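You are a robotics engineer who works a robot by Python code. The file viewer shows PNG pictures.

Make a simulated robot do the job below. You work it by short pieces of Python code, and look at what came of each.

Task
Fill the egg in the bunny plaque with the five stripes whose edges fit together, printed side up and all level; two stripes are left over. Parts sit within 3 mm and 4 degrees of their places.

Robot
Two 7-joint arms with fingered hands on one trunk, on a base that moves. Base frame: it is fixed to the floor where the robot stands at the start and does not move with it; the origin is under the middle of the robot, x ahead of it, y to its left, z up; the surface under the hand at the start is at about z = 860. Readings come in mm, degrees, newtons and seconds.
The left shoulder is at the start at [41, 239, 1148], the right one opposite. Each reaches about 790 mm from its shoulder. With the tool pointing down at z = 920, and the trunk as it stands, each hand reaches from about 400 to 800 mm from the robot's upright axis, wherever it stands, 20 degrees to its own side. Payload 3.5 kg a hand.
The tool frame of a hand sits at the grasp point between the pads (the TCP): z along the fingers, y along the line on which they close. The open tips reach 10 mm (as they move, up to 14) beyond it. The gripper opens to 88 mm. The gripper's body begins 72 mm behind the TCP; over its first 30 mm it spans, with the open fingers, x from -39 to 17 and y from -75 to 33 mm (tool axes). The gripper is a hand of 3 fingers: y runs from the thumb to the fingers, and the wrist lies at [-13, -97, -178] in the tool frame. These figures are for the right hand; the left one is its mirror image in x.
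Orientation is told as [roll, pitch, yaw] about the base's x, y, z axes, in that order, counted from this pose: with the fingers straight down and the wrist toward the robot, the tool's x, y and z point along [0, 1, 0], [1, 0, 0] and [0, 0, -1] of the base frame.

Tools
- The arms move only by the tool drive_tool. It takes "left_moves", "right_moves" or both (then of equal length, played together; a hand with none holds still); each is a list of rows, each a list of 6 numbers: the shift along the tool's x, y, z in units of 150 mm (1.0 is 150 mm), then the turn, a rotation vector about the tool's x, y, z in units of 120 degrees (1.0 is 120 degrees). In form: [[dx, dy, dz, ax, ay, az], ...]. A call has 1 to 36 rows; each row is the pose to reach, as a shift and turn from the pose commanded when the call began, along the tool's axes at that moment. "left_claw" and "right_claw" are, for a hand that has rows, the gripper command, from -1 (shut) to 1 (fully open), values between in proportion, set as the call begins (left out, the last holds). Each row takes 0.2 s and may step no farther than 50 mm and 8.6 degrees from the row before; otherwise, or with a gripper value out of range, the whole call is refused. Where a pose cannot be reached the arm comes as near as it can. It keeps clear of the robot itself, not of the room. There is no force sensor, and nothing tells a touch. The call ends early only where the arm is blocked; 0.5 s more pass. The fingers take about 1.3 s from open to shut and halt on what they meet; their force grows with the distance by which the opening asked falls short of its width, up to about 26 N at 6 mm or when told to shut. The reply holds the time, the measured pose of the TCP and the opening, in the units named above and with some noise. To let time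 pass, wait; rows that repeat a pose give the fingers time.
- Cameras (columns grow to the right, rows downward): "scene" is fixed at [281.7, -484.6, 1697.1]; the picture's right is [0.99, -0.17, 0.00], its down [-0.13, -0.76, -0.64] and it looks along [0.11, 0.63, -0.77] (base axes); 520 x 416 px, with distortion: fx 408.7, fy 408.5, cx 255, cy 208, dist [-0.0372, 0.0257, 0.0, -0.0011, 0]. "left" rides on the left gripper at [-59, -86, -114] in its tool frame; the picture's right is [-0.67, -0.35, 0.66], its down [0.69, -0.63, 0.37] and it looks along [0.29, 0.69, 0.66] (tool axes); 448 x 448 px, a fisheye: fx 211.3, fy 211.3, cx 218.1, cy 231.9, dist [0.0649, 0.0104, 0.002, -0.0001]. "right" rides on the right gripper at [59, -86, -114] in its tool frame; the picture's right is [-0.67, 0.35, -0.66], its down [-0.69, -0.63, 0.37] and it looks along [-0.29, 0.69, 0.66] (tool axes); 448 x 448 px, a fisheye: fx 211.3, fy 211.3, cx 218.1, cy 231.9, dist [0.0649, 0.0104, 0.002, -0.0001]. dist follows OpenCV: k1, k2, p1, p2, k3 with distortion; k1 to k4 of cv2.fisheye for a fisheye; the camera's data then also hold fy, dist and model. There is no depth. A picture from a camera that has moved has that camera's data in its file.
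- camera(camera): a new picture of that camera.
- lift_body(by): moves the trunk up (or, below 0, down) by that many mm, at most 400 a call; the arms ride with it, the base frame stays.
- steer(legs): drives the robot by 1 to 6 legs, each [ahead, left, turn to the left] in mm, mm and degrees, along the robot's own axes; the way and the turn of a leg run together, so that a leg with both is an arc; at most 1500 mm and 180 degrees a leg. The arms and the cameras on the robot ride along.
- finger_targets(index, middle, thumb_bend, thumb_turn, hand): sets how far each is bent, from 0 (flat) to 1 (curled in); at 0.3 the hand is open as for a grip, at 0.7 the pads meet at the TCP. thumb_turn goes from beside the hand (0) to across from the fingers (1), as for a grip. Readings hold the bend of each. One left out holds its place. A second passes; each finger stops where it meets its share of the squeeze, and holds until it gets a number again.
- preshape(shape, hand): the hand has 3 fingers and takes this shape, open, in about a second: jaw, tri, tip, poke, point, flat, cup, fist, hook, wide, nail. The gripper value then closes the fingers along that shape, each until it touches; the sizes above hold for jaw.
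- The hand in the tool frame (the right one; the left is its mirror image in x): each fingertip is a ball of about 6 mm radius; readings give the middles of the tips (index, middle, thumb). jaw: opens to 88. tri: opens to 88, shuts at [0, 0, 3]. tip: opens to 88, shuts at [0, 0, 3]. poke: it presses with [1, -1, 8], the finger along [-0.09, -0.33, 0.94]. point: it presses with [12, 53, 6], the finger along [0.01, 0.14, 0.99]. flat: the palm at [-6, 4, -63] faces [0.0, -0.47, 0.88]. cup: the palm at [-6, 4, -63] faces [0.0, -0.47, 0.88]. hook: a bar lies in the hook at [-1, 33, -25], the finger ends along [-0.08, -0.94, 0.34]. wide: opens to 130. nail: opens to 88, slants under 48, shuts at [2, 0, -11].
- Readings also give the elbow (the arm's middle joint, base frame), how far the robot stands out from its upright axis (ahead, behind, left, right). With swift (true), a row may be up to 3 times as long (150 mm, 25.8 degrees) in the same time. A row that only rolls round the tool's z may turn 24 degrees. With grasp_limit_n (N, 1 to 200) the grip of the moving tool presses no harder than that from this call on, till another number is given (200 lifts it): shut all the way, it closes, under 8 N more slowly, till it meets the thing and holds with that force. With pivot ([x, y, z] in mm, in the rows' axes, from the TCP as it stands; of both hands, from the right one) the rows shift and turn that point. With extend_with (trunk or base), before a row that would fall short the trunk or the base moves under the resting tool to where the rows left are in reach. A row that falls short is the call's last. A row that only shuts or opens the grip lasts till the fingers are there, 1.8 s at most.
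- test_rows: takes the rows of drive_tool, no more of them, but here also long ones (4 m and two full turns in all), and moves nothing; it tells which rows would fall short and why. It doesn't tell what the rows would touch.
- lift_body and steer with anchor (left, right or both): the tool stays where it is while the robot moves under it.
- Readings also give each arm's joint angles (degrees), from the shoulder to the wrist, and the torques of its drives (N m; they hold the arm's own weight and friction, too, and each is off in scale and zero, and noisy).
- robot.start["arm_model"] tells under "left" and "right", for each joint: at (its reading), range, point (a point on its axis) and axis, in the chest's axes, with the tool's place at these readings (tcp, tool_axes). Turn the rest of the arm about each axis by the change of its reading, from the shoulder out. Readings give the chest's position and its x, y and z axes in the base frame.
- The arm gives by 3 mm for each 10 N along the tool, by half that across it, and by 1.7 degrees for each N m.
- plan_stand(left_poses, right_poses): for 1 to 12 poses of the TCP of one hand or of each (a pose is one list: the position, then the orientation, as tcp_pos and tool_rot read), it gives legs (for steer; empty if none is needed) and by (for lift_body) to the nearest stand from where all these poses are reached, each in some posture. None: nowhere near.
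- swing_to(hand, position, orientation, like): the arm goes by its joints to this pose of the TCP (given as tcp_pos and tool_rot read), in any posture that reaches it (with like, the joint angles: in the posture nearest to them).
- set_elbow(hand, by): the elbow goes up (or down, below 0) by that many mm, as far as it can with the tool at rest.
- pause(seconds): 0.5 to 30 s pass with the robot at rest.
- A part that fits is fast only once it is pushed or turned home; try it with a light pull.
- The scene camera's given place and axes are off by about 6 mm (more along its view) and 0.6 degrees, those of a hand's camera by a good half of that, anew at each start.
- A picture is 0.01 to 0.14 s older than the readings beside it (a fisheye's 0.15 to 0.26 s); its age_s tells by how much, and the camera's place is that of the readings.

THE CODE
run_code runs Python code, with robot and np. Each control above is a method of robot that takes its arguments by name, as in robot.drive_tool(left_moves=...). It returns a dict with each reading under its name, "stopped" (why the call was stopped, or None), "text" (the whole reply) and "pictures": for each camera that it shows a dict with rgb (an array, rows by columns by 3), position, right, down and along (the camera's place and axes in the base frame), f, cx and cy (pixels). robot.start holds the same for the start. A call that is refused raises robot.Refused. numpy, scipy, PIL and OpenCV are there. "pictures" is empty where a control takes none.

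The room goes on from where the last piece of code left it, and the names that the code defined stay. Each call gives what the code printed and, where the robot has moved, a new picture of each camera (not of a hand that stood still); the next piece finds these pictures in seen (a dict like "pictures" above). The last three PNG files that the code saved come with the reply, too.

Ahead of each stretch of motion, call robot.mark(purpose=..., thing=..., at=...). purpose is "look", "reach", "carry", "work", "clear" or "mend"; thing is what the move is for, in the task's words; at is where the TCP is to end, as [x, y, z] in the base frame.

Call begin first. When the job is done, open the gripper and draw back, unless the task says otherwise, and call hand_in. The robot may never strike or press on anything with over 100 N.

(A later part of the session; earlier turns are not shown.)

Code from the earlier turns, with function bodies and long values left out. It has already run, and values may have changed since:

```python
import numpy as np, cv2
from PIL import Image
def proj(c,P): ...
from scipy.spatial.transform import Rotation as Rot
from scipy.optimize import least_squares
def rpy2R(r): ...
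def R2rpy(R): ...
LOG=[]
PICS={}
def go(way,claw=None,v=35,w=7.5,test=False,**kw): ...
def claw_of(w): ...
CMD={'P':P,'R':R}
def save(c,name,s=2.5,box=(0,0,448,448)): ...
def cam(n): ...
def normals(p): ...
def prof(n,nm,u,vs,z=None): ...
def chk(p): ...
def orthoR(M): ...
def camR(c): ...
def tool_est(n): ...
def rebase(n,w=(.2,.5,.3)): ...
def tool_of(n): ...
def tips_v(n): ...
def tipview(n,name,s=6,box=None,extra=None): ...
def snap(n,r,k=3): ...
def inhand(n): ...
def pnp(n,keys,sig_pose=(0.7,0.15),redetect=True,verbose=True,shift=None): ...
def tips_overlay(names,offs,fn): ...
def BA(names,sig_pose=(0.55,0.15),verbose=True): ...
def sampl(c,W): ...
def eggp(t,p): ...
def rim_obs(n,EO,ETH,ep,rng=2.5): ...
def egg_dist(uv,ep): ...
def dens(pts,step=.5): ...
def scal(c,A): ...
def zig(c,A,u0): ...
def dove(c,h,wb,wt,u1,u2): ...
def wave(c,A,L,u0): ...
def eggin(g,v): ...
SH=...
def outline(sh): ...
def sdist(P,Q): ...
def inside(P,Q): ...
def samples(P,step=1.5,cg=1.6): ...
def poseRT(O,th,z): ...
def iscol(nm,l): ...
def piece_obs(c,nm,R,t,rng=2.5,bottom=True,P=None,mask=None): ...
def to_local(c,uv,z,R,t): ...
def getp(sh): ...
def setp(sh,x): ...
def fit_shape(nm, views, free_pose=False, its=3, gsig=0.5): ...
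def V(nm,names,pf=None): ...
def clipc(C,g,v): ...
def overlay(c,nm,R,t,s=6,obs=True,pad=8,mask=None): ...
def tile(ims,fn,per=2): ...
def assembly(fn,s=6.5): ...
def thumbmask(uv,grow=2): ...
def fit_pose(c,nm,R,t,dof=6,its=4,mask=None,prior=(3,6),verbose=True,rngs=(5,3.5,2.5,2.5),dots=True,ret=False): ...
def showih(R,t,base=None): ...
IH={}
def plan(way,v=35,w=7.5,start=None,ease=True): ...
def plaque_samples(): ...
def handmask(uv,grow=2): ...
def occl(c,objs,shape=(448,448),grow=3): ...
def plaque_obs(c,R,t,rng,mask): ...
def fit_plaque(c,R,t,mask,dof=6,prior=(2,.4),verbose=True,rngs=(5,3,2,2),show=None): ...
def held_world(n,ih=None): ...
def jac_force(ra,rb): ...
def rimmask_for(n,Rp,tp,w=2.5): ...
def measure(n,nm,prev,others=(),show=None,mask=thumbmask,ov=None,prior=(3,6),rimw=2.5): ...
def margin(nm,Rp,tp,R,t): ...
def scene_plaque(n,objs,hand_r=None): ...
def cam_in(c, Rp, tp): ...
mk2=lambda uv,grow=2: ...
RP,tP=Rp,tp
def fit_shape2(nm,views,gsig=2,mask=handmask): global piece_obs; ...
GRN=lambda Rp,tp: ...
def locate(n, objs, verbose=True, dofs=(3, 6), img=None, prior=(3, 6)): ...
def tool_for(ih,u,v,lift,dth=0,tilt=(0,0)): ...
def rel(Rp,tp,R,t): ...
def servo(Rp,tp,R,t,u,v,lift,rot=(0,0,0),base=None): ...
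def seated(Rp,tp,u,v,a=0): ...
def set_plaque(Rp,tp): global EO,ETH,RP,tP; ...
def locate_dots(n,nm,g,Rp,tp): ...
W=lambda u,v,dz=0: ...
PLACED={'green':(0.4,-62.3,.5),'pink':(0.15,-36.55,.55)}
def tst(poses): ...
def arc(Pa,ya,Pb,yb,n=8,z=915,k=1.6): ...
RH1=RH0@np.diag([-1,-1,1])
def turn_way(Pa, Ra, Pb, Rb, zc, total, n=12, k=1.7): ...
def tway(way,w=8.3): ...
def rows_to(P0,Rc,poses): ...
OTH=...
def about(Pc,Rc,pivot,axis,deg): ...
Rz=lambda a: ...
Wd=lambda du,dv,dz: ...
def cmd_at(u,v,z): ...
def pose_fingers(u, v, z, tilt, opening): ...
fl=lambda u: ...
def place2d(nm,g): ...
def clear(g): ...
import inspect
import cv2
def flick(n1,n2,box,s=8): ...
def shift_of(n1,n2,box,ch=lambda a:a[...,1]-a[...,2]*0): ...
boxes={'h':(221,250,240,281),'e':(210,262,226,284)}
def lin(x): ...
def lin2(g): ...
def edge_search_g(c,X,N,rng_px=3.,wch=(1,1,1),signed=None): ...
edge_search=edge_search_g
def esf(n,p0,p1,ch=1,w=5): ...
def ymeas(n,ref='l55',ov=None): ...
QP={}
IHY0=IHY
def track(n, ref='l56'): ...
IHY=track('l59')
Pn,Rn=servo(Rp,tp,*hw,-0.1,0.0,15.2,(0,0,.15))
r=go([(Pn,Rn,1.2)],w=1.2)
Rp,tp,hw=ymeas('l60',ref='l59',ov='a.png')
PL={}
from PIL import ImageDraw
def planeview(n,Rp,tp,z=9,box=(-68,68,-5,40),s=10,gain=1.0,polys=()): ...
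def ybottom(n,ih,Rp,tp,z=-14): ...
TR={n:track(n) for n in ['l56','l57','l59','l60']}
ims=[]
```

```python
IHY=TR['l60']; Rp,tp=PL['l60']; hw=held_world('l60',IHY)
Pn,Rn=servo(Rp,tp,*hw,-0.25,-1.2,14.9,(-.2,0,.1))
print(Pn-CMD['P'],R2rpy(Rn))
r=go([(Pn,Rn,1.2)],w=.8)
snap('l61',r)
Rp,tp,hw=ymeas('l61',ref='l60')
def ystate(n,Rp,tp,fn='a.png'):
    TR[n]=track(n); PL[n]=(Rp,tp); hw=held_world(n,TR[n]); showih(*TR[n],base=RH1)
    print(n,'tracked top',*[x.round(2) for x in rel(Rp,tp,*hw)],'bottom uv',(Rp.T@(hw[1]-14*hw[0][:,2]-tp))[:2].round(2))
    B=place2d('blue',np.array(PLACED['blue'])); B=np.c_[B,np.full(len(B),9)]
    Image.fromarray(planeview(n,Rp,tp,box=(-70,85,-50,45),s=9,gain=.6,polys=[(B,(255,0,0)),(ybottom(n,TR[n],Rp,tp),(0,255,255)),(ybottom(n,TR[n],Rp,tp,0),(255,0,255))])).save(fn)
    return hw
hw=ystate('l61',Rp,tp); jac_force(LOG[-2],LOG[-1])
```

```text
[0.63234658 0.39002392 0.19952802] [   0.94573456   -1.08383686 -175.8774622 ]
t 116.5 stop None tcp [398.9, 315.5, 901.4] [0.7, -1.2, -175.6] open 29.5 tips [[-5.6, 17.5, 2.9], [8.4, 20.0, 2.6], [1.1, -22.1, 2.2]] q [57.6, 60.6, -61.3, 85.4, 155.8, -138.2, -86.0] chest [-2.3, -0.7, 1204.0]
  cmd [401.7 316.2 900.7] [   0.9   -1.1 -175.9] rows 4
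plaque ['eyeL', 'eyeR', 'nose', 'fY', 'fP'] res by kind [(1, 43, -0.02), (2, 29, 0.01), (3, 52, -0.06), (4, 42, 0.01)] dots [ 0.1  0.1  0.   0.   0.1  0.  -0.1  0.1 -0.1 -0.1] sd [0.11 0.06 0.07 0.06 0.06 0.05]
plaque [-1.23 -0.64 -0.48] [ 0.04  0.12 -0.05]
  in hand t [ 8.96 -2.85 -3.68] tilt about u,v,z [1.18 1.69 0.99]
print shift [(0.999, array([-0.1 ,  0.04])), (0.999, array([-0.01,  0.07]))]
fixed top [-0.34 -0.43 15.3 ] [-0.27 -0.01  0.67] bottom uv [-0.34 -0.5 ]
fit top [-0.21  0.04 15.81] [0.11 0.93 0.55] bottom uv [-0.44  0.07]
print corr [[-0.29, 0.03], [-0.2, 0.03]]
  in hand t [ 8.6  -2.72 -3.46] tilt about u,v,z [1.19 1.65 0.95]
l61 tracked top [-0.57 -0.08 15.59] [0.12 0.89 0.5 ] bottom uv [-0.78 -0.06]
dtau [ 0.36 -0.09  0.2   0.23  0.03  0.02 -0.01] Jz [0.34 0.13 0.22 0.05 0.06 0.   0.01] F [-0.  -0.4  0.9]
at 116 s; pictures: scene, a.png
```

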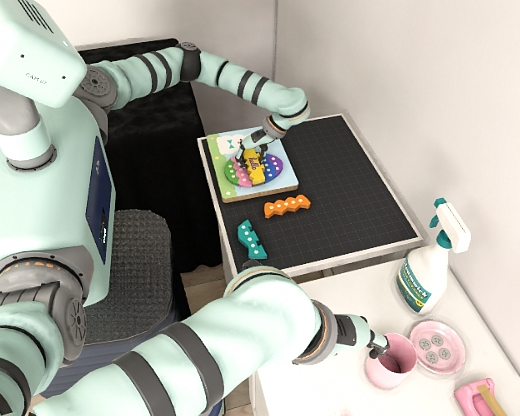

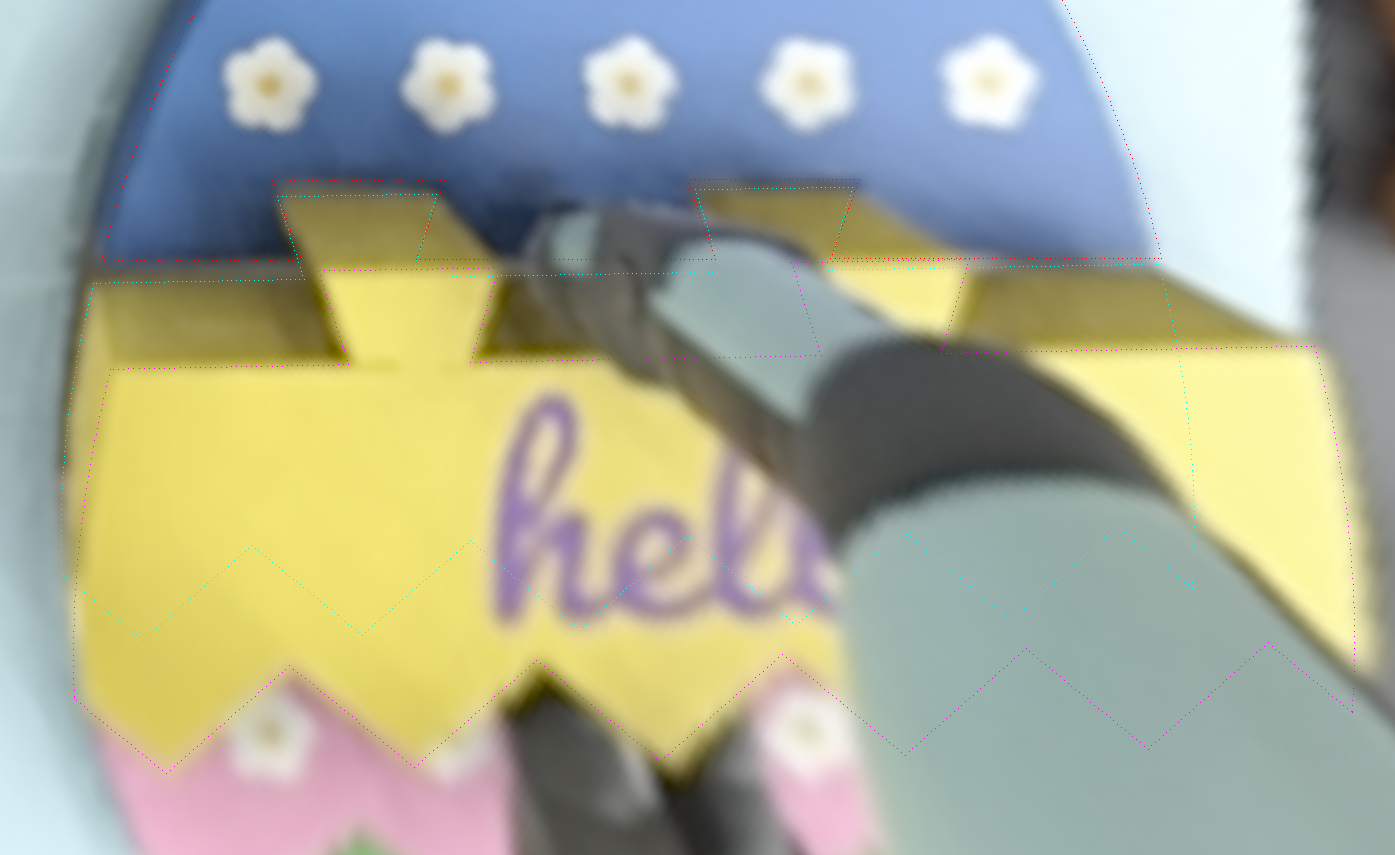

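```python
def nudge(du=0,dv=0,dz=0,rot=(0,0,0),hw_=None):
    Rp,tp=PL[max(PL,key=lambda k:int(k[1:]))]; R_,t_=hw_ or hw
    dR=Rp@Rot.from_rotvec(np.radians(rot)).as_matrix()@Rp.T; b=t_-14*R_[:,2]
    return b+dR@(CMD['P']-b)+Rp@np.array([du,dv,dz]),dR@CMD['R']
Pn,Rn=nudge(0.1,0,-.9,(0,-.3,-.45))
r=go([(Pn,Rn,.5)])
snap('l62',r)
Rp,tp,hw=ymeas('l62',ref='l61')
hw=ystate('l62',Rp,tp); jac_force(LOG[-2],LOG[-1])
```

```text
t 117.3 stop None tcp [399.0, 315.8, 901.5] [1.3, -1.0, -176.0] open 29.5 tips [[-5.6, 17.5, 2.9], [8.4, 20.0, 2.6], [1.1, -22.1, 2.2]] q [57.2, 60.7, -60.8, 85.6, 155.6, -138.2, -86.8] chest [-2.4, -0.6, 1204.0]
  cmd [401.7 316.1 899.8] [   1.2   -1.1 -176.3] rows 4
plaque ['eyeL', 'eyeR', 'nose', 'fY', 'fP'] res by kind [(1, 43, 0.01), (2, 29, 0.05), (3, 52, -0.05), (4, 40, 0.01)] dots [ 0.1  0.1  0.   0.   0.1  0.  -0.1  0.1 -0.1 -0.2] sd [0.11 0.06 0.07 0.06 0.07 0.06]
plaque [-0.98 -0.17  0.48] [-0.43  0.33  0.03]
  in hand t [ 8.96 -2.96 -3.85] tilt about u,v,z [1.24 1.87 0.86]
print shift [(1.0, array([-0.02, -0.  ])), (1.0, array([-0.  ,  0.02]))]
fixed top [-0.03 -0.82 14.45] [ 0.15 -0.14  0.19] bottom uv [ 0.   -0.78]
fit top [ 0.11 -0.23 15.13] [ 0.59  0.98 -0.07] bottom uv [-0.13 -0.08]
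print corr [[-0.4, 0.04], [-0.31, 0.06]]
  in hand t [ 8.5  -2.86 -3.63] tilt about u,v,z [1.25 1.83 0.81]
l62 tracked top [-0.36 -0.33 14.91] [ 0.6   0.94 -0.12] bottom uv [-0.59 -0.18]
dtau [-0.03  0.67  0.01 -0.29  0.09 -0.04 -0.04] Jz [0.34 0.13 0.22 0.05 0.06 0.   0.01] F [-0.6  1.2  1. ]
at 117 s; pictures: scene, a.png
```

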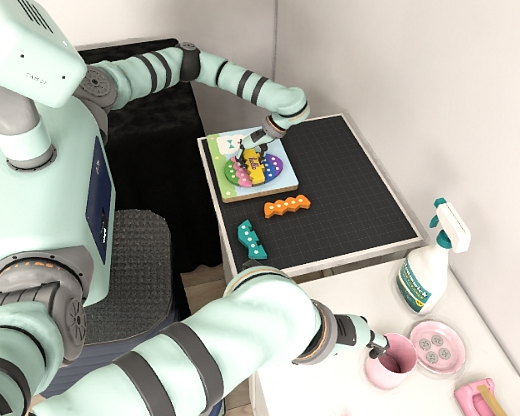

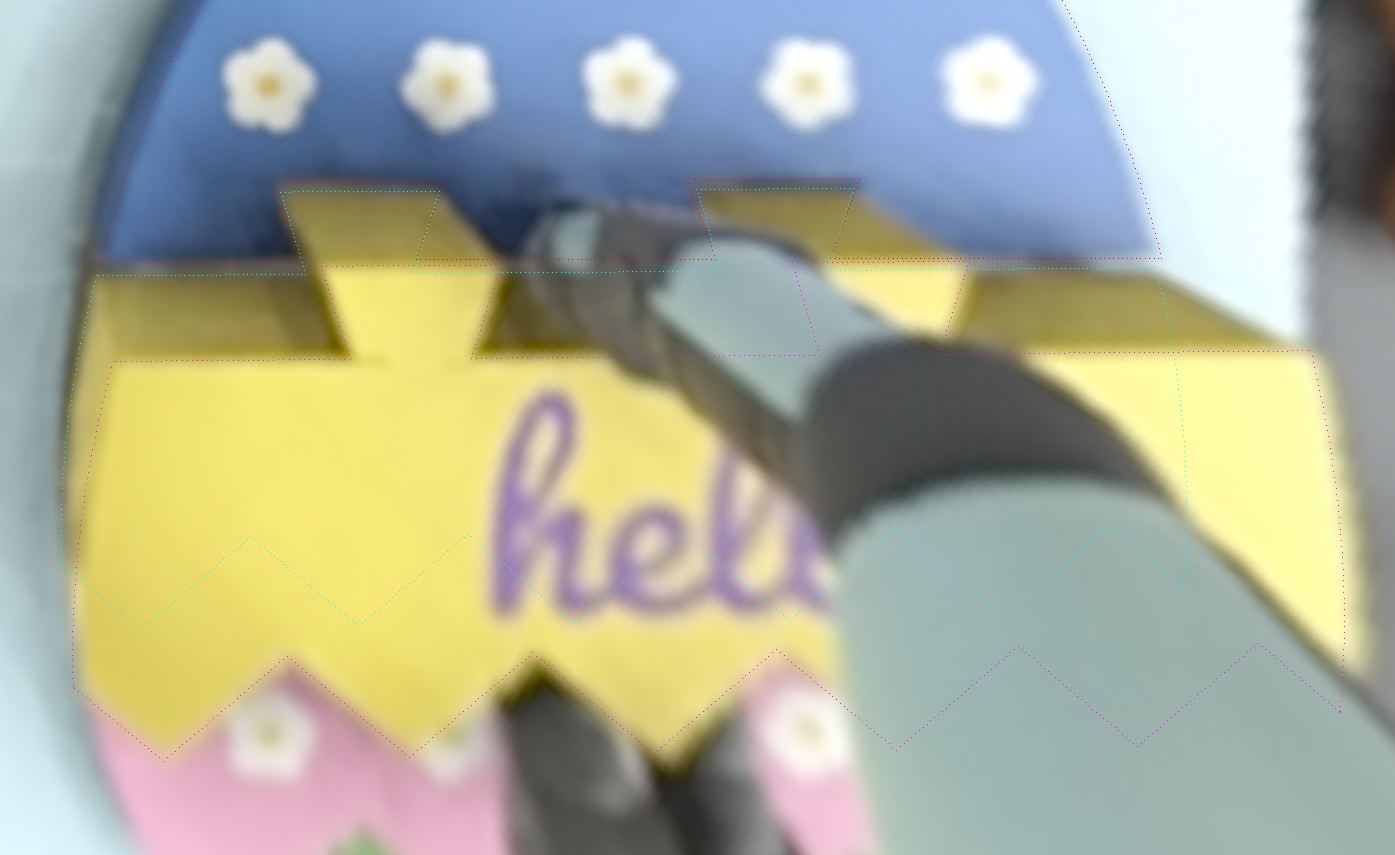

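```python
Pn,Rn=nudge(0.0,0.35,-1.6)
r=go([(Pn,Rn,.6)])
snap('l63',r)
Rp,tp,hw=ymeas('l63',ref='l62')
hw=ystate('l63',Rp,tp); jac_force(LOG[-2],LOG[-1])
print(locate_dots('l63','blue',PLACED['blue'],Rp,tp))
save(PICS['l63'],'b.png',8,(160,195,320,365))
```

```text
t 118.5 stop None tcp [399.9, 315.4, 899.1] [1.3, -1.0, -176.0] open 28.8 tips [[-4.5, 18.2, 2.7], [8.4, 20.0, 2.6], [0.2, -22.2, 2.3]] q [57.2, 60.4, -60.8, 85.2, 155.3, -138.2, -87.0] chest [-2.5, -0.7, 1204.0]
  cmd [402.1 316.2 898.2] [   1.2   -1.1 -176.3] rows 5
plaque ['eyeL', 'eyeR', 'nose', 'fY', 'fP'] res by kind [(1, 43, 0.33), (2, 29, 0.01), (3, 52, -0.08), (4, 42, 0.01)] dots [ 0.2 -0.   0.  -0.   0.1 -0.1 -0.1  0.  -0.1 -0.2] sd [0.11 0.06 0.07 0.06 0.07 0.06]
plaque [-1.02 -0.17 -0.58] [0.06 0.16 0.04]
  in hand t [ 8.67 -2.35 -3.3 ] tilt about u,v,z [0.95 0.28 1.96]
print shift [(0.992, array([ 0.41, -0.62])), (0.996, array([ 0.28, -0.55]))]
fixed top [ 0.19  0.1  13.22] [-0.06 -0.61  0.18] bottom uv [0.34 0.09]
fit top [ 0.03  0.07 13.36] [ 0.08 -1.07  1.03] bottom uv [0.29 0.09]
print corr [[-0.06, 0.02], [-0.06, 0.07]]
  in hand t [ 8.5  -2.24 -3.07] tilt about u,v,z [0.96 0.24 1.91]
l63 tracked top [-0.13 -0.03 13.13] [ 0.09 -1.11  0.99] bottom uv [ 0.14 -0.01]
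dtau [-0.74 -0.67 -0.31 -0.04 -0.29  0.02  0.01] Jz [0.34 0.13 0.22 0.05 0.06 0.   0.01] F [ 1.  -0.6 -3.2]
(array([-0.23, 35.89,  0.23]), 'scale', np.float64(1.0026), 4)
at 119 s; pictures: scene, a.png, b.png
```

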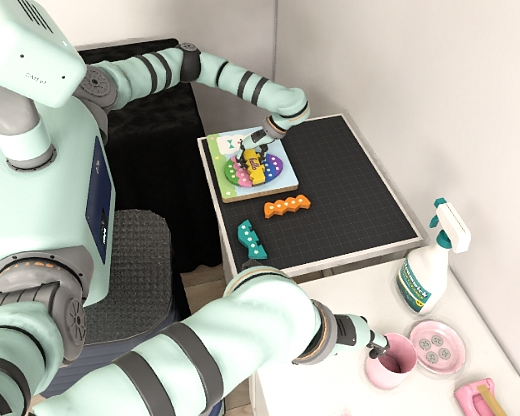

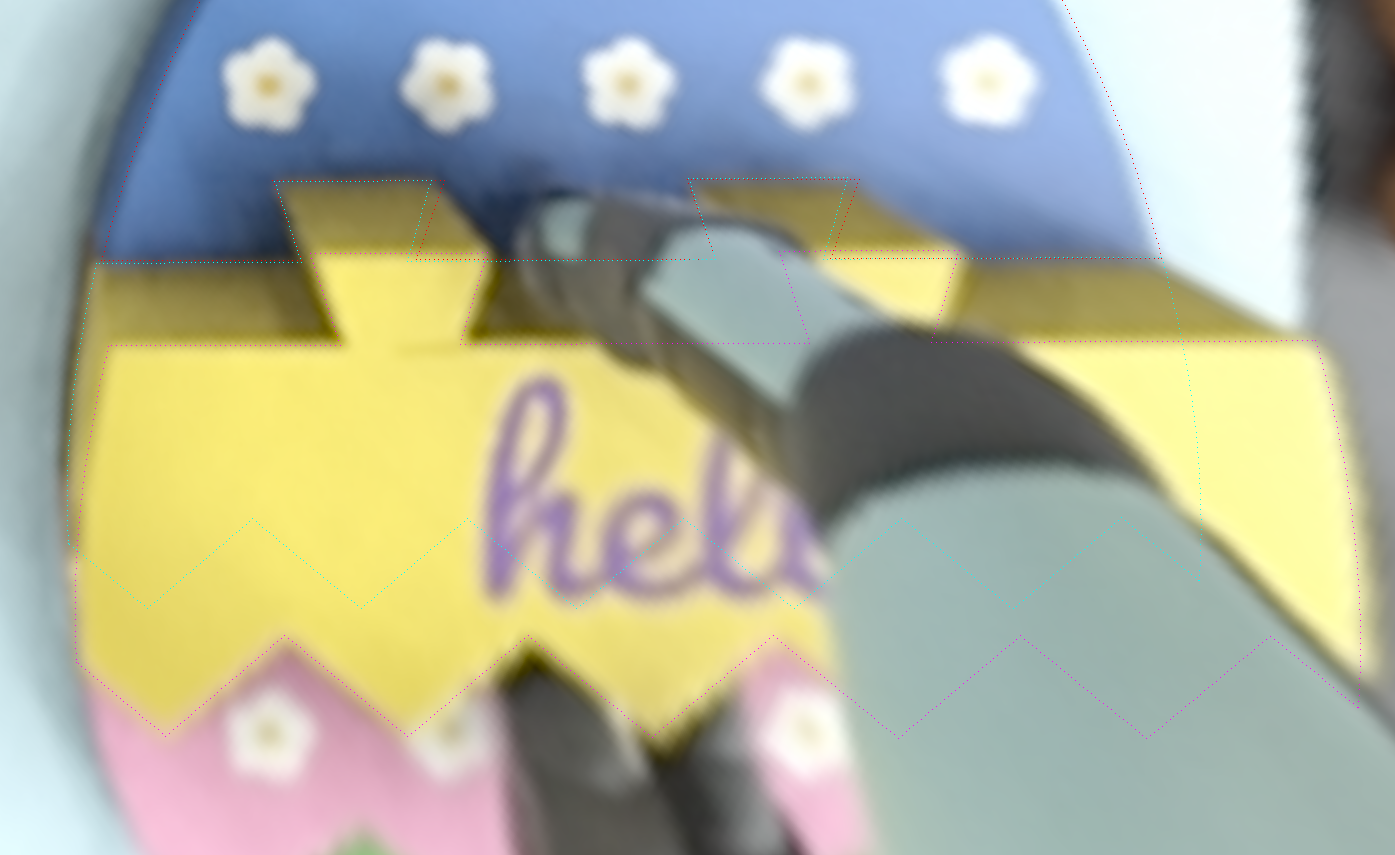

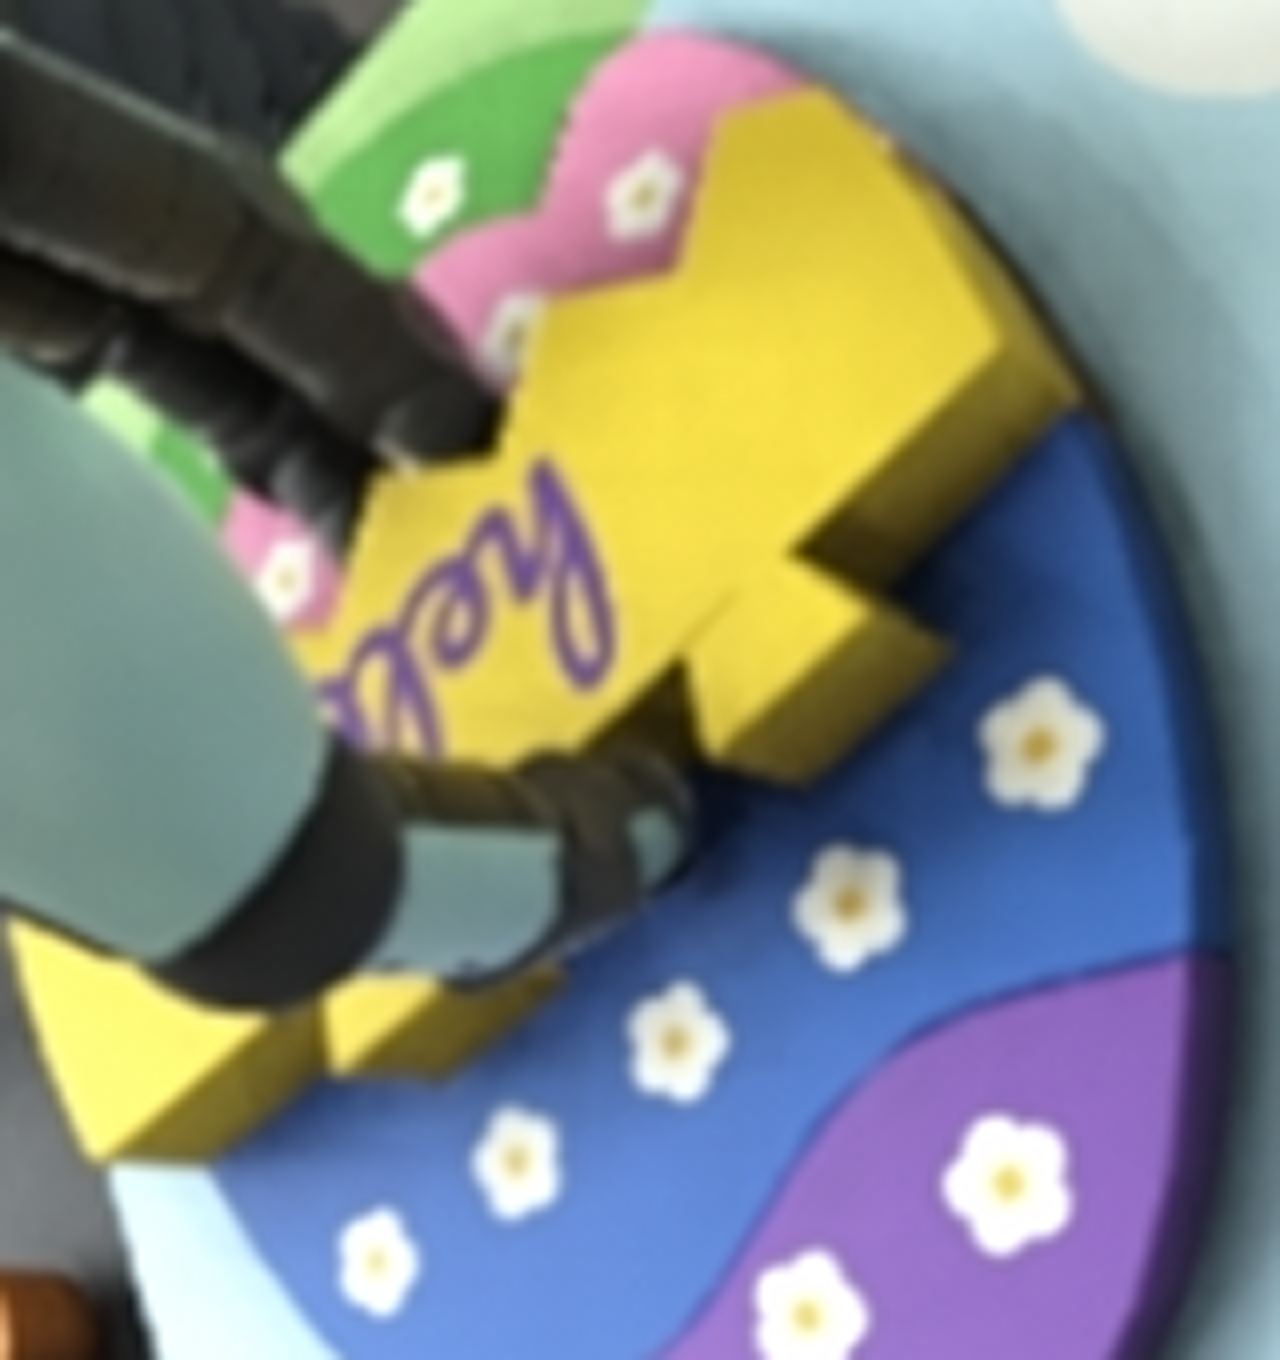

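```python
def top_edges(n,ih,g=1.3):
    # offsets (px) of the top face's edges from the pose ih, sample by sample
    lin2(g); c=inhand(n); R_,t_=ih; P=outline(SH['yellow']); p,nn=samples(P); c['nz']=R_[:,2]
    X=np.c_[p,np.zeros(len(p))]@R_.T+t_; N=np.c_[nn,np.zeros(len(p))]@R_.T
    off,st,ok,sc,inn,ou=edge_search(c,X,N,3.); uv=proj(c,X+off[:,None]*N); c['nz']=np.array([0,0,1.])
    ok&=~thumbmask(uv)&(st>.03); lin2(2.2)
    return p,nn,off,sc,ok,uv,st,inn,ou
def diffpose(n0,ih0,n1,show=False,prior=(1.5,3)):
    a=top_edges(n0,ih0); b=top_edges(n1,ih0); p,nn=a[0],a[1]
    ok=a[4]&b[4]&(np.abs(a[8]-b[8]).max(1)<.12)&(np.abs(a[7]-b[7]).max(1)<.12)&(np.abs(a[2]*a[3])<1.8)
    c=inhand(n1); q0=to_local(c,a[5][ok],np.zeros(ok.sum()),*ih0)
    pts=[];obs=[]
    for k,bx in boxes.items():
        uv=np.array([(bx[0]+bx[2]-1)/2,(bx[1]+bx[3]-1)/2]); pts.append(np.r_[to_local(c,uv[None],np.zeros(1),*ih0)[0],0]); obs.append(uv+shift_of(n0,n1,bx)[1])
    pts=np.array(pts);obs=np.array(obs)
    app=lambda x:(ih0[0]@Rot.from_rotvec(np.radians(x[3:])).as_matrix(),ih0[1]+ih0[0]@x[:3])
    def f(x):
        R_,t_=app(x); q=to_local(c,b[5][ok],np.zeros(ok.sum()),R_,t_)
        return np.r_[((q-q0)*nn[ok]).sum(1)*a[3][ok]/.15,(proj(c,pts@R_.T+t_)-obs).ravel()/.05,x[:3]/prior[0],x[3:]/prior[1]]
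    s=least_squares(f,np.zeros(6),loss='cauchy',f_scale=1.5); sd=np.sqrt(np.diag(np.linalg.inv(s.jac.T@s.jac)))
    print(n0,n1,'n',ok.sum(),'d(u,v,z,ru,rv,rz)',s.x.round(2),'sd',sd.round(2),'med',np.median(np.abs(s.fun[:ok.sum()])*.15).round(2))
    return app(s.x)
ih=IHY0; CH={'l56':ih}
for n0,n1 in [('l56','l57'),('l57','l59'),('l59','l60'),('l60','l61'),('l61','l62'),('l62','l63')]:
    CH[n1]=diffpose(n0,CH[n0],n1); hw_=held_world(n1,CH[n1]); Rp_,tp_=PL[n1]
    print('    ',*[x.round(2) for x in rel(Rp_,tp_,*hw_)],'bottom',(Rp_.T@(hw_[1]-14*hw_[0][:,2]-tp_))[:2].round(2))
ih=diffpose('l56',IHY0,'l63'); hw_=held_world('l63',ih); print(*[x.round(2) for x in rel(Rp,tp,*hw_)])
```

```text
l56 l57 n 106 d(u,v,z,ru,rv,rz) [-0.11  0.15  0.18  0.09  0.11 -0.06] sd [0.07 0.09 0.11 0.1  0.06 0.05] med 0.03
     [ 0.75  1.32 17.28] [ 0.42  0.35 -0.25] bottom [0.66 1.43]
l57 l59 n 110 d(u,v,z,ru,rv,rz) [ 1.04 -0.41 -0.25 -0.35 -0.03 -2.16] sd [0.06 0.09 0.11 0.12 0.08 0.06] med 0.09
     [ 0.05 -0.41 15.35] [-0.57 -0.04 -1.94] bottom [ 0.06 -0.55]
l59 l60 n 121 d(u,v,z,ru,rv,rz) [-0.45  0.39 -0.02 -0.1   0.41  1.27] sd [0.05 0.08 0.09 0.11 0.07 0.05] med 0.09
     [-0.12 -1.33 15.01] [-0.4   0.29  1.19] bottom [-0.19 -1.43]
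l60 l61 n 77 d(u,v,z,ru,rv,rz) [ 0.01  0.05 -0.06 -0.03  0.55  0.05] sd [0.05 0.08 0.1  0.13 0.07 0.06] med 0.07
     [-0.52 -0.08 15.57] [-0.03  0.75  0.57] bottom [-0.71 -0.09]
l61 l62 n 139 d(u,v,z,ru,rv,rz) [ 0.01  0.01  0.02 -0.04  0.05 -0.  ] sd [0.03 0.05 0.06 0.07 0.04 0.03] med 0.03
     [-0.2  -0.46 14.74] [0.35 0.67 0.09] bottom [-0.36 -0.37]
l62 l63 n 135 d(u,v,z,ru,rv,rz) [-0.35 -0.21 -0.03  0.1  -1.07  0.72] sd [0.04 0.06 0.07 0.09 0.05 0.04] med 0.05
     [-0.32  0.25 13.49] [ 0.26 -0.87  0.79] bottom [-0.11  0.32]
l56 l63 n 87 d(u,v,z,ru,rv,rz) [-0.    0.22  0.09  0.01  0.07 -0.18] sd [0.06 0.09 0.11 0.1  0.06 0.05] med 0.04
[-0.5   0.46 13.74] [ 0.58 -0.84  0.8 ]
at 119 s; pictures: none, as the robot has not moved
```

```python
IHY=CH['l63']; hw=held_world('l63',IHY)
Pn,Rn=nudge(0.0,-0.2,-.6,(0,.85,-.6))
r=go([(Pn,Rn,.5)],w=.5)
snap('l64',r)
Rp,tp,hw=ymeas('l64',ref='l63'); PL['l64']=(Rp,tp)
def ychain(n0,n1,fn='a.png'):
    CH[n1]=diffpose(n0,CH[n0],n1); hw_=held_world(n1,CH[n1]); Rp_,tp_=PL[n1]
    print('    ',*[x.round(2) for x in rel(Rp_,tp_,*hw_)],'bottom',(Rp_.T@(hw_[1]-14*hw_[0][:,2]-tp_))[:2].round(2))
    B=place2d('blue',np.array(PLACED['blue'])); B=np.c_[B,np.full(len(B),9)]
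    Image.fromarray(planeview(n1,Rp_,tp_,box=(-70,85,-50,45),s=9,gain=.6,polys=[(B,(255,0,0)),(ybottom(n1,CH[n1],Rp_,tp_),(0,255,255)),(ybottom(n1,CH[n1],Rp_,tp_,0),(255,0,255))])).save(fn)
    return hw_
hw=ychain('l63','l64'); jac_force(LOG[-2],LOG[-1])
print(locate_dots('l64','blue',PLACED['blue'],Rp,tp))
```

```text
t 119.6 stop None tcp [400.1, 314.2, 898.1] [0.3, -0.7, -176.6] open 28.7 tips [[-3.6, 18.8, 2.6], [8.9, 20.3, 2.8], [0.2, -22.2, 2.3]] q [57.6, 60.2, -61.4, 85.7, 154.7, -138.4, -86.3] chest [-2.4, -0.7, 1204.0]
  cmd [402.  316.  897.7] [   0.4   -1.1 -176.9] rows 4
plaque ['eyeL', 'eyeR', 'nose', 'fY', 'fP'] res by kind [(1, 44, 0.24), (2, 29, 0.03), (3, 52, -0.07), (4, 43, -0.01)] dots [ 0.1 -0.  -0.  -0.   0.1 -0.1 -0.1 -0.1 -0.  -0.3] sd [0.11 0.06 0.07 0.06 0.07 0.05]
plaque [-1.64 -0.64 -1.12] [0.01 0.18 0.02]
  in hand t [ 8.74 -1.66 -2.79] tilt about u,v,z [ 0.5  -0.45  2.2 ]
print shift [(0.999, array([ 0.07, -0.32])), (0.999, array([ 0.03, -0.34]))]
fixed top [ 0.44  0.83 13.  ] [0.56 0.15 0.2 ] bottom uv [0.4  0.96]
fit top [ 0.85 -0.05 12.36] [-0.07 -0.78  0.68] bottom uv [ 1.04 -0.07]
l63 l64 n 144 d(u,v,z,ru,rv,rz) [-0.17 -0.1   0.12  0.17 -0.3   0.01] sd [0.03 0.06 0.07 0.09 0.05 0.04] med 0.05
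     [ 0.27  0.72 13.12] [ 0.74 -0.14  0.21] bottom [0.3 0.9]
dtau [-0.18  0.5  -0.36  0.27  0.21  0.02  0.02] Jz [0.34 0.13 0.22 0.05 0.05 0.   0.01] F [-2.5  0.6  1.9]
(array([-0.25, 35.93,  0.19]), 'scale', np.float64(1.0029), 4)
at 120 s; pictures: scene, a.png
```

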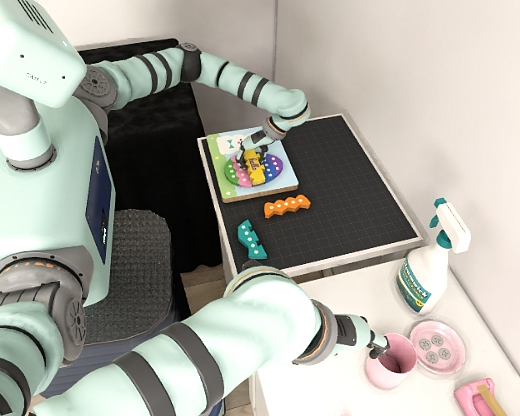

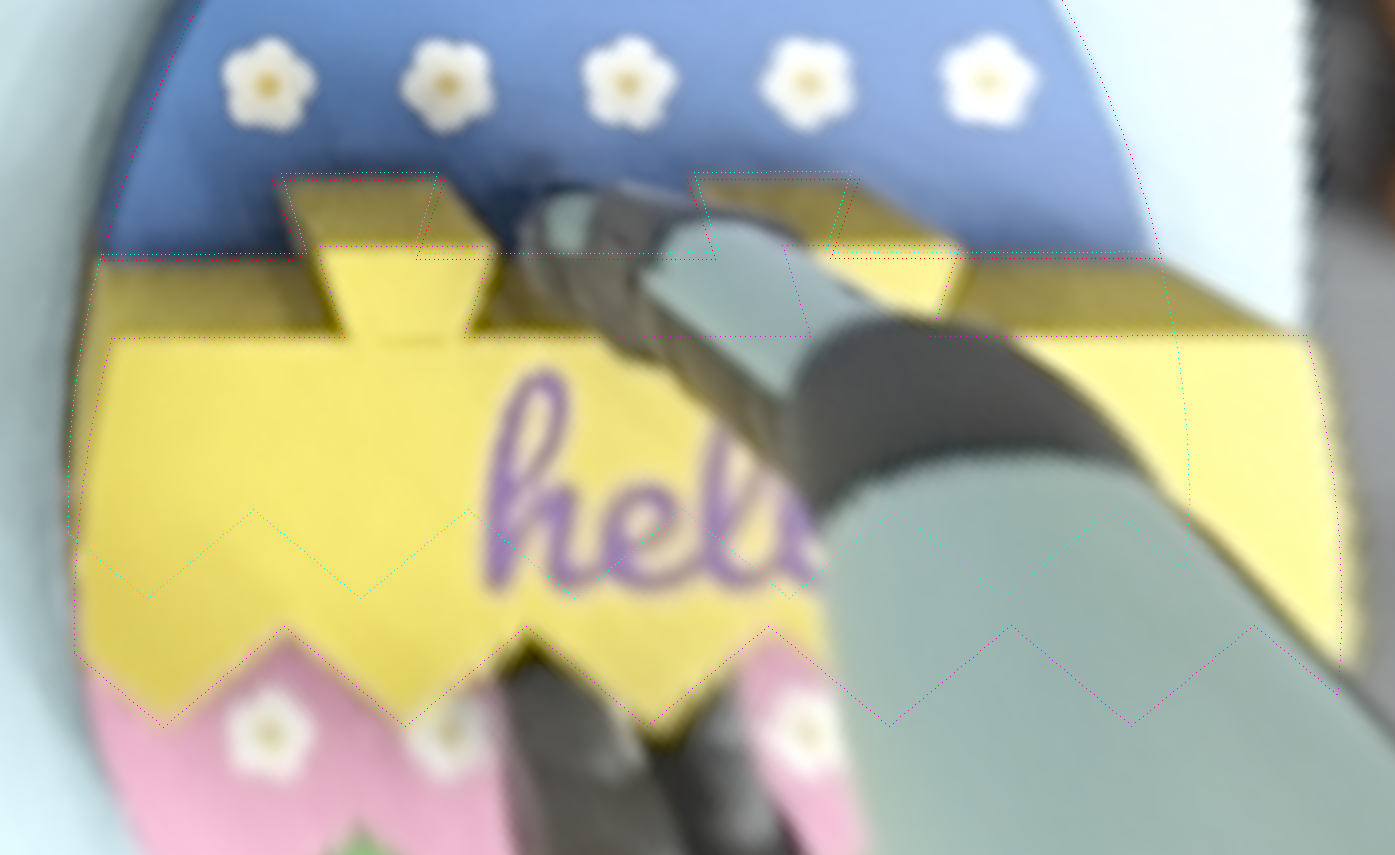

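```python
r=go([(CMD['P'],CMD['R'])],claw=claw_of(36))
snap('l65',r)
c=cam('l65'); om=occl(c,[('yellow',*held_world('l65',CH['l64']))]+list(OTH())); mk=lambda uv: om(uv)|handmask(uv)
Rp,tp=fit_plaque(c,RP,tP,mk,prior=(3,.4)); PL['l65']=(Rp,tp); print((tp-tP).round(2))
save(PICS['l65'],'b.png',7,(150,190,330,400))
```

```text
t 120.9 stop None tcp [400.1, 314.2, 897.9] [0.3, -0.7, -176.5] open 36.4 tips [[-3.6, 22.3, 2.9], [9.7, 23.4, 2.4], [-0.8, -24.9, 2.0]] q [57.6, 60.1, -61.4, 85.5, 154.8, -138.5, -86.3] chest [-2.8, -0.9, 1204.0]
  cmd [402.  316.  897.7] [   0.4   -1.1 -176.9] rows 1
plaque ['eyeL', 'eyeR', 'nose', 'fY', 'fP'] res by kind [(1, 44, 0.22), (2, 29, 0.05), (3, 52, -0.09), (4, 41, 0.0)] dots [ 0.2 -0.1  0.  -0.1  0.1 -0.1 -0.1  0.  -0.  -0.3] sd [0.11 0.06 0.07 0.06 0.07 0.05]
[-0.85 -0.71 -1.2 ]
at 121 s; pictures: scene, left, b.png
```

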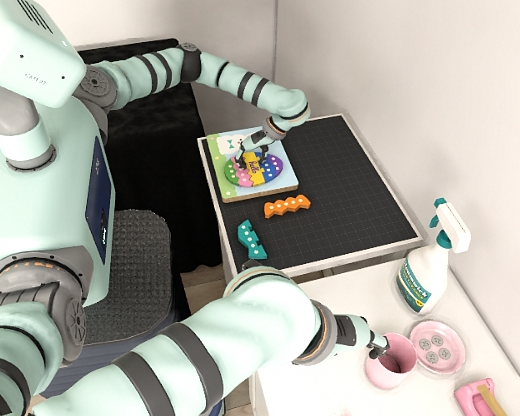

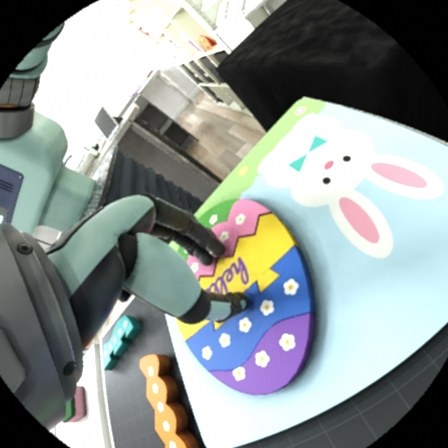

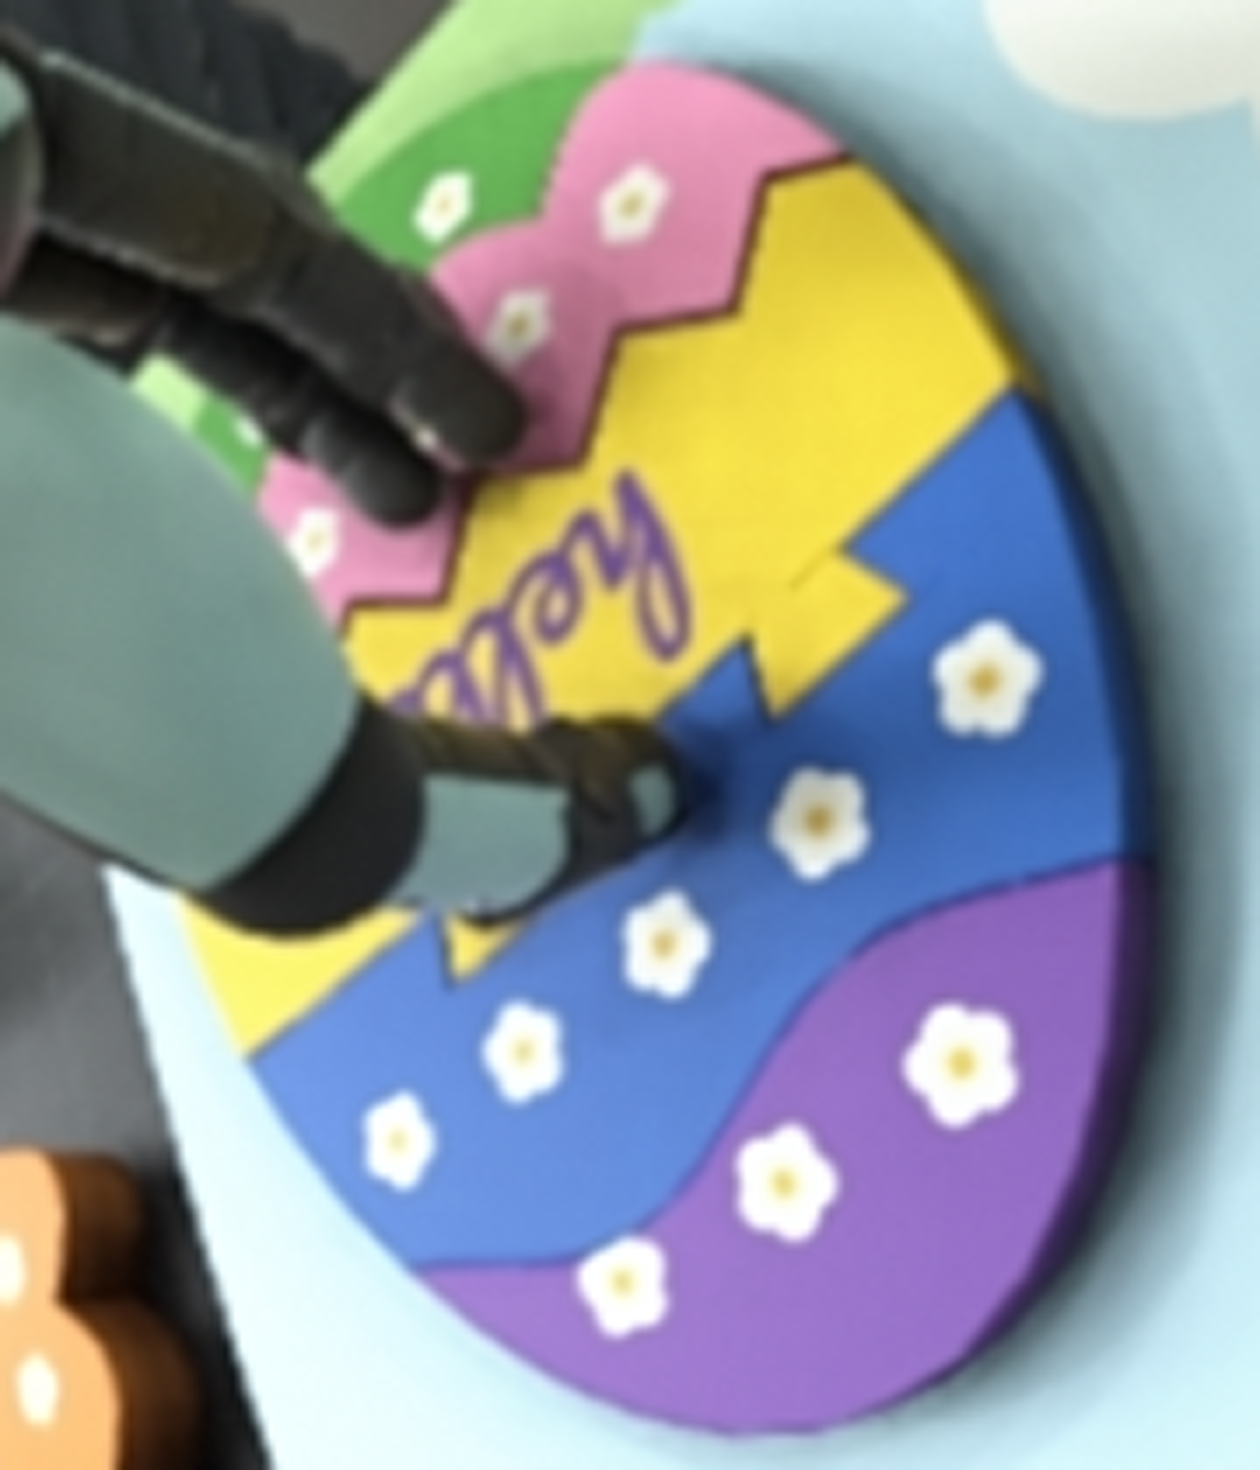

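```python
PLACED['yellow']=(0.0,0.1,0.15)
polys=[]
for nm,col in [('blue',(255,0,0)),('yellow',(0,255,255)),('pink',(0,0,255)),('green',(255,0,0)),('purple',(0,255,0))]:
    B=place2d(nm,np.array(PLACED[nm])); polys.append((np.c_[B,np.full(len(B),9)],col))
Image.fromarray(planeview('l65',Rp,tp,box=(-72,72,-85,85),s=8,gain=.8,polys=polys)).save('a.png')
# the print's position tells the height: triangulate from the in-hand calibration
R_,t_=seated(Rp,tp,*PLACED['yellow'])
c=cam('l65'); lin2(1.5)
Rf,tf=fit_pose(c,'yellow',R_,t_,mask=thumbmask,rngs=(3,2.5,2,2)); lin2(2.2)
print(*[x.round(2) for x in rel(Rp,tp,Rf,tf)])
for nm in ['blue','purple','pink']: print(nm,locate_dots('l65',nm,PLACED[nm],Rp,tp))
```

```text
yellow n 134 dots 0 med px 0.09 sd [0.1  0.17 0.21 0.23 0.17 0.11]
[ 0.12 -0.33 -0.92] [ 0.81 -0.2   0.53]
blue (array([-0.23, 35.84,  0.25]), 'scale', np.float64(1.0012), 5)
purple (array([-0.05, 61.11,  0.51]), 'scale', np.float64(1.0011), 3)
pink None
at 121 s; pictures: a.png
```

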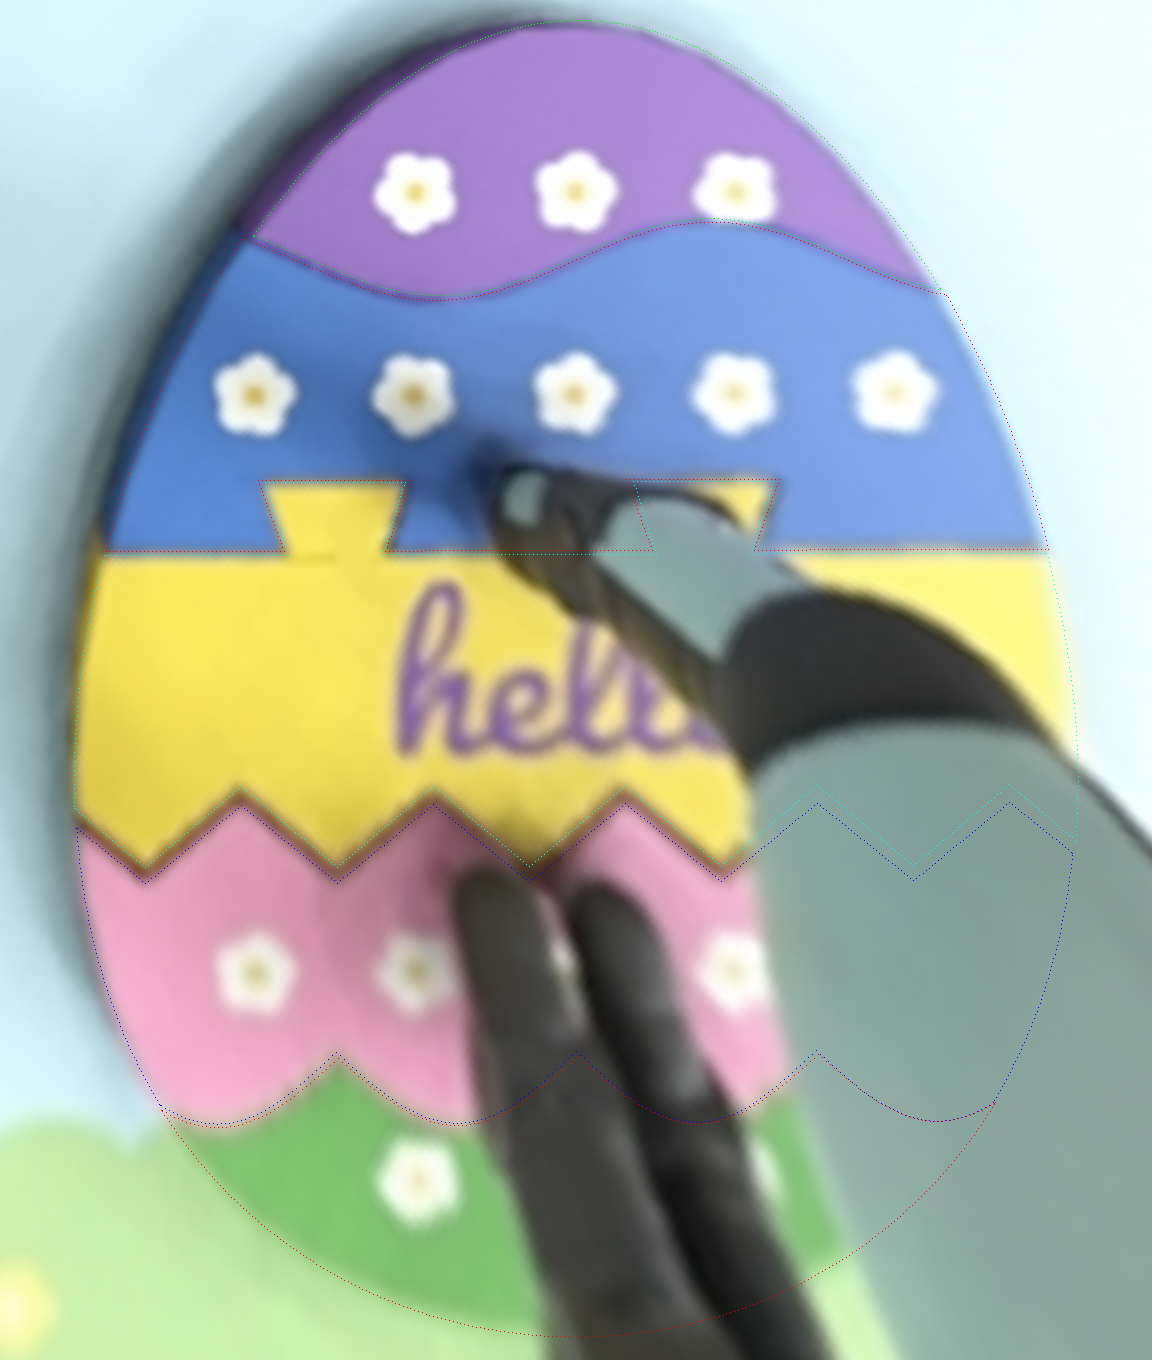

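```python
P0=CMD['P'].copy(); R0=CMD['R'].copy()
Pend=P0+np.array([25,15,140]); Rend=rpy2R([0,0,-150])
w1=[(P0+[0,0,22],R0,11)]; w2=[(P0+[6,3,65],rpy2R([0,0,-170])),(Pend,Rend)]
t=tway(w1+w2); print(t)
if 'every row is in reach' in t[1]:
    robot.mark(purpose='clear',thing='yellow stripe',at=[float(x) for x in Pend.round(0)])
    r=go(w1)
    snap('l66',r)
    r=go(w2,claw=1)
    snap('l67',r)
    save(PICS['l66'],'a.png',3); save(PICS['l67'],'b.png',3)
```

```text
(27, 'left hand would fall short: row 18, 19, 20, 21, 22, 23, 24, 25, 26, 27 (row 18: joint 6, 7 at its end (1 is at the shoulder); short by 1.0 mm and 5.0 ')
at 121 s; pictures: scene
```

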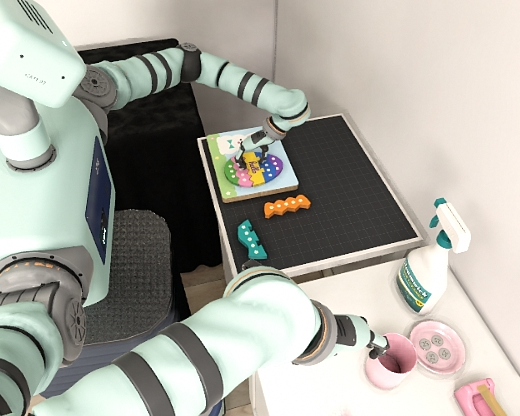

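```python
for end,yaw in [([25,0,120],-110),([40,0,120],-90),([60,-10,130],-90),([20,0,110],-120),([0,0,100],-177),([60,0,120],-60)]:
    w2=[(P0+np.array([0,0,22])+(np.array(end)-[0,0,22])*f,rpy2R([0,0,-177+(yaw+177)*f]),35) for f in (.5,1)]
    rows=rows_to(P0,R0,plan([(P0+[0,0,22],R0,35)]+w2,35,8.3)); print(end,yaw,len(rows),robot.test_rows(left_moves=rows)['text'].split('\n')[0][:170])
```

```text
[25, 0, 120] -110 24 left hand would fall short: row 17, 18, 19, 20 (row 17: joint 6, 7 at its end (1 is at the shoulder); short by 3.0 mm and 8.0 degrees; another posture of the arm reaches 
[40, 0, 120] -90 24 left hand would fall short: row 17, 18 (row 17: joint 6, 7 at its end (1 is at the shoulder); short by 4.0 mm and 9.0 degrees; another posture of the arm reaches the last
[60, -10, 130] -90 24 left hand would fall short: row 17, 18 (row 17: joint 6, 7 at its end (1 is at the shoulder); short by 4.0 mm and 9.0 degrees; another posture of the arm reaches the last
[20, 0, 110] -120 24 left hand would fall short: row 17, 18, 19, 20, 21 (row 17: joint 6, 7 at its end (1 is at the shoulder); short by 3.0 mm and 8.0 degrees; another posture of the arm reac
[0, 0, 100] -177 26 left hand would fall short: row 17, 18, 19, 20, 21, 22, 23, 24, 25, 26 (row 17: joint 6, 7 at its end (1 is at the shoulder); short by 1.0 mm and 3.0 degrees; another pos
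[60, 0, 120] -60 24 every row is in reach
at 121 s; pictures: scene
```

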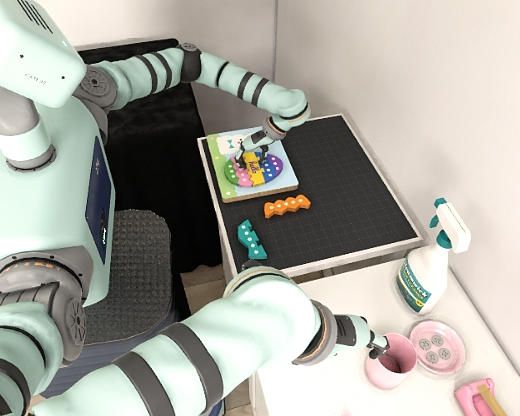

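```python
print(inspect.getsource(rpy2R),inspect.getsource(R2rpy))
R0=np.array([[0,1,0],[1,0,0],[0,0,-1.]])
print(R2rpy(CMD['R']))
Pc0=CMD['P'].copy(); Rc0=CMD['R'].copy()
for end,yaw in [([25,15,140],-150),([25,0,120],-120),([10,0,110],-177),([40,0,130],-110)]:
    w2=[(Pc0+np.array([0,0,22])+(np.array(end)-[0,0,22])*f,rpy2R([0,0,-177+(yaw+177)*f]),35) for f in (.5,1)]
    rows=rows_to(Pc0,Rc0,plan([(Pc0+[0,0,22],Rc0,35)]+w2,35,8.3)); print(end,yaw,len(rows),robot.test_rows(left_moves=rows)['text'].split('\n')[0][:170])
```

```text
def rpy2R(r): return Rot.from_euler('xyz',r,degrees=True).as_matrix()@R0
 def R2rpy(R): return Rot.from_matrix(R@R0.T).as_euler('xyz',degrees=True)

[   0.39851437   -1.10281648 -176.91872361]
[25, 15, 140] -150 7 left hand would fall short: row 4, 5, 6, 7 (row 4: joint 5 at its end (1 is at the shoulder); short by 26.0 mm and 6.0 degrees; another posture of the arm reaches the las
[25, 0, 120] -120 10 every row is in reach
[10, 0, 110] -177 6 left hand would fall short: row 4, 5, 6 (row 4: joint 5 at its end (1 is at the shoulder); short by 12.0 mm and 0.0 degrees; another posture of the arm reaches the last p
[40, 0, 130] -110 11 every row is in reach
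at 121 s; pictures: scene
```

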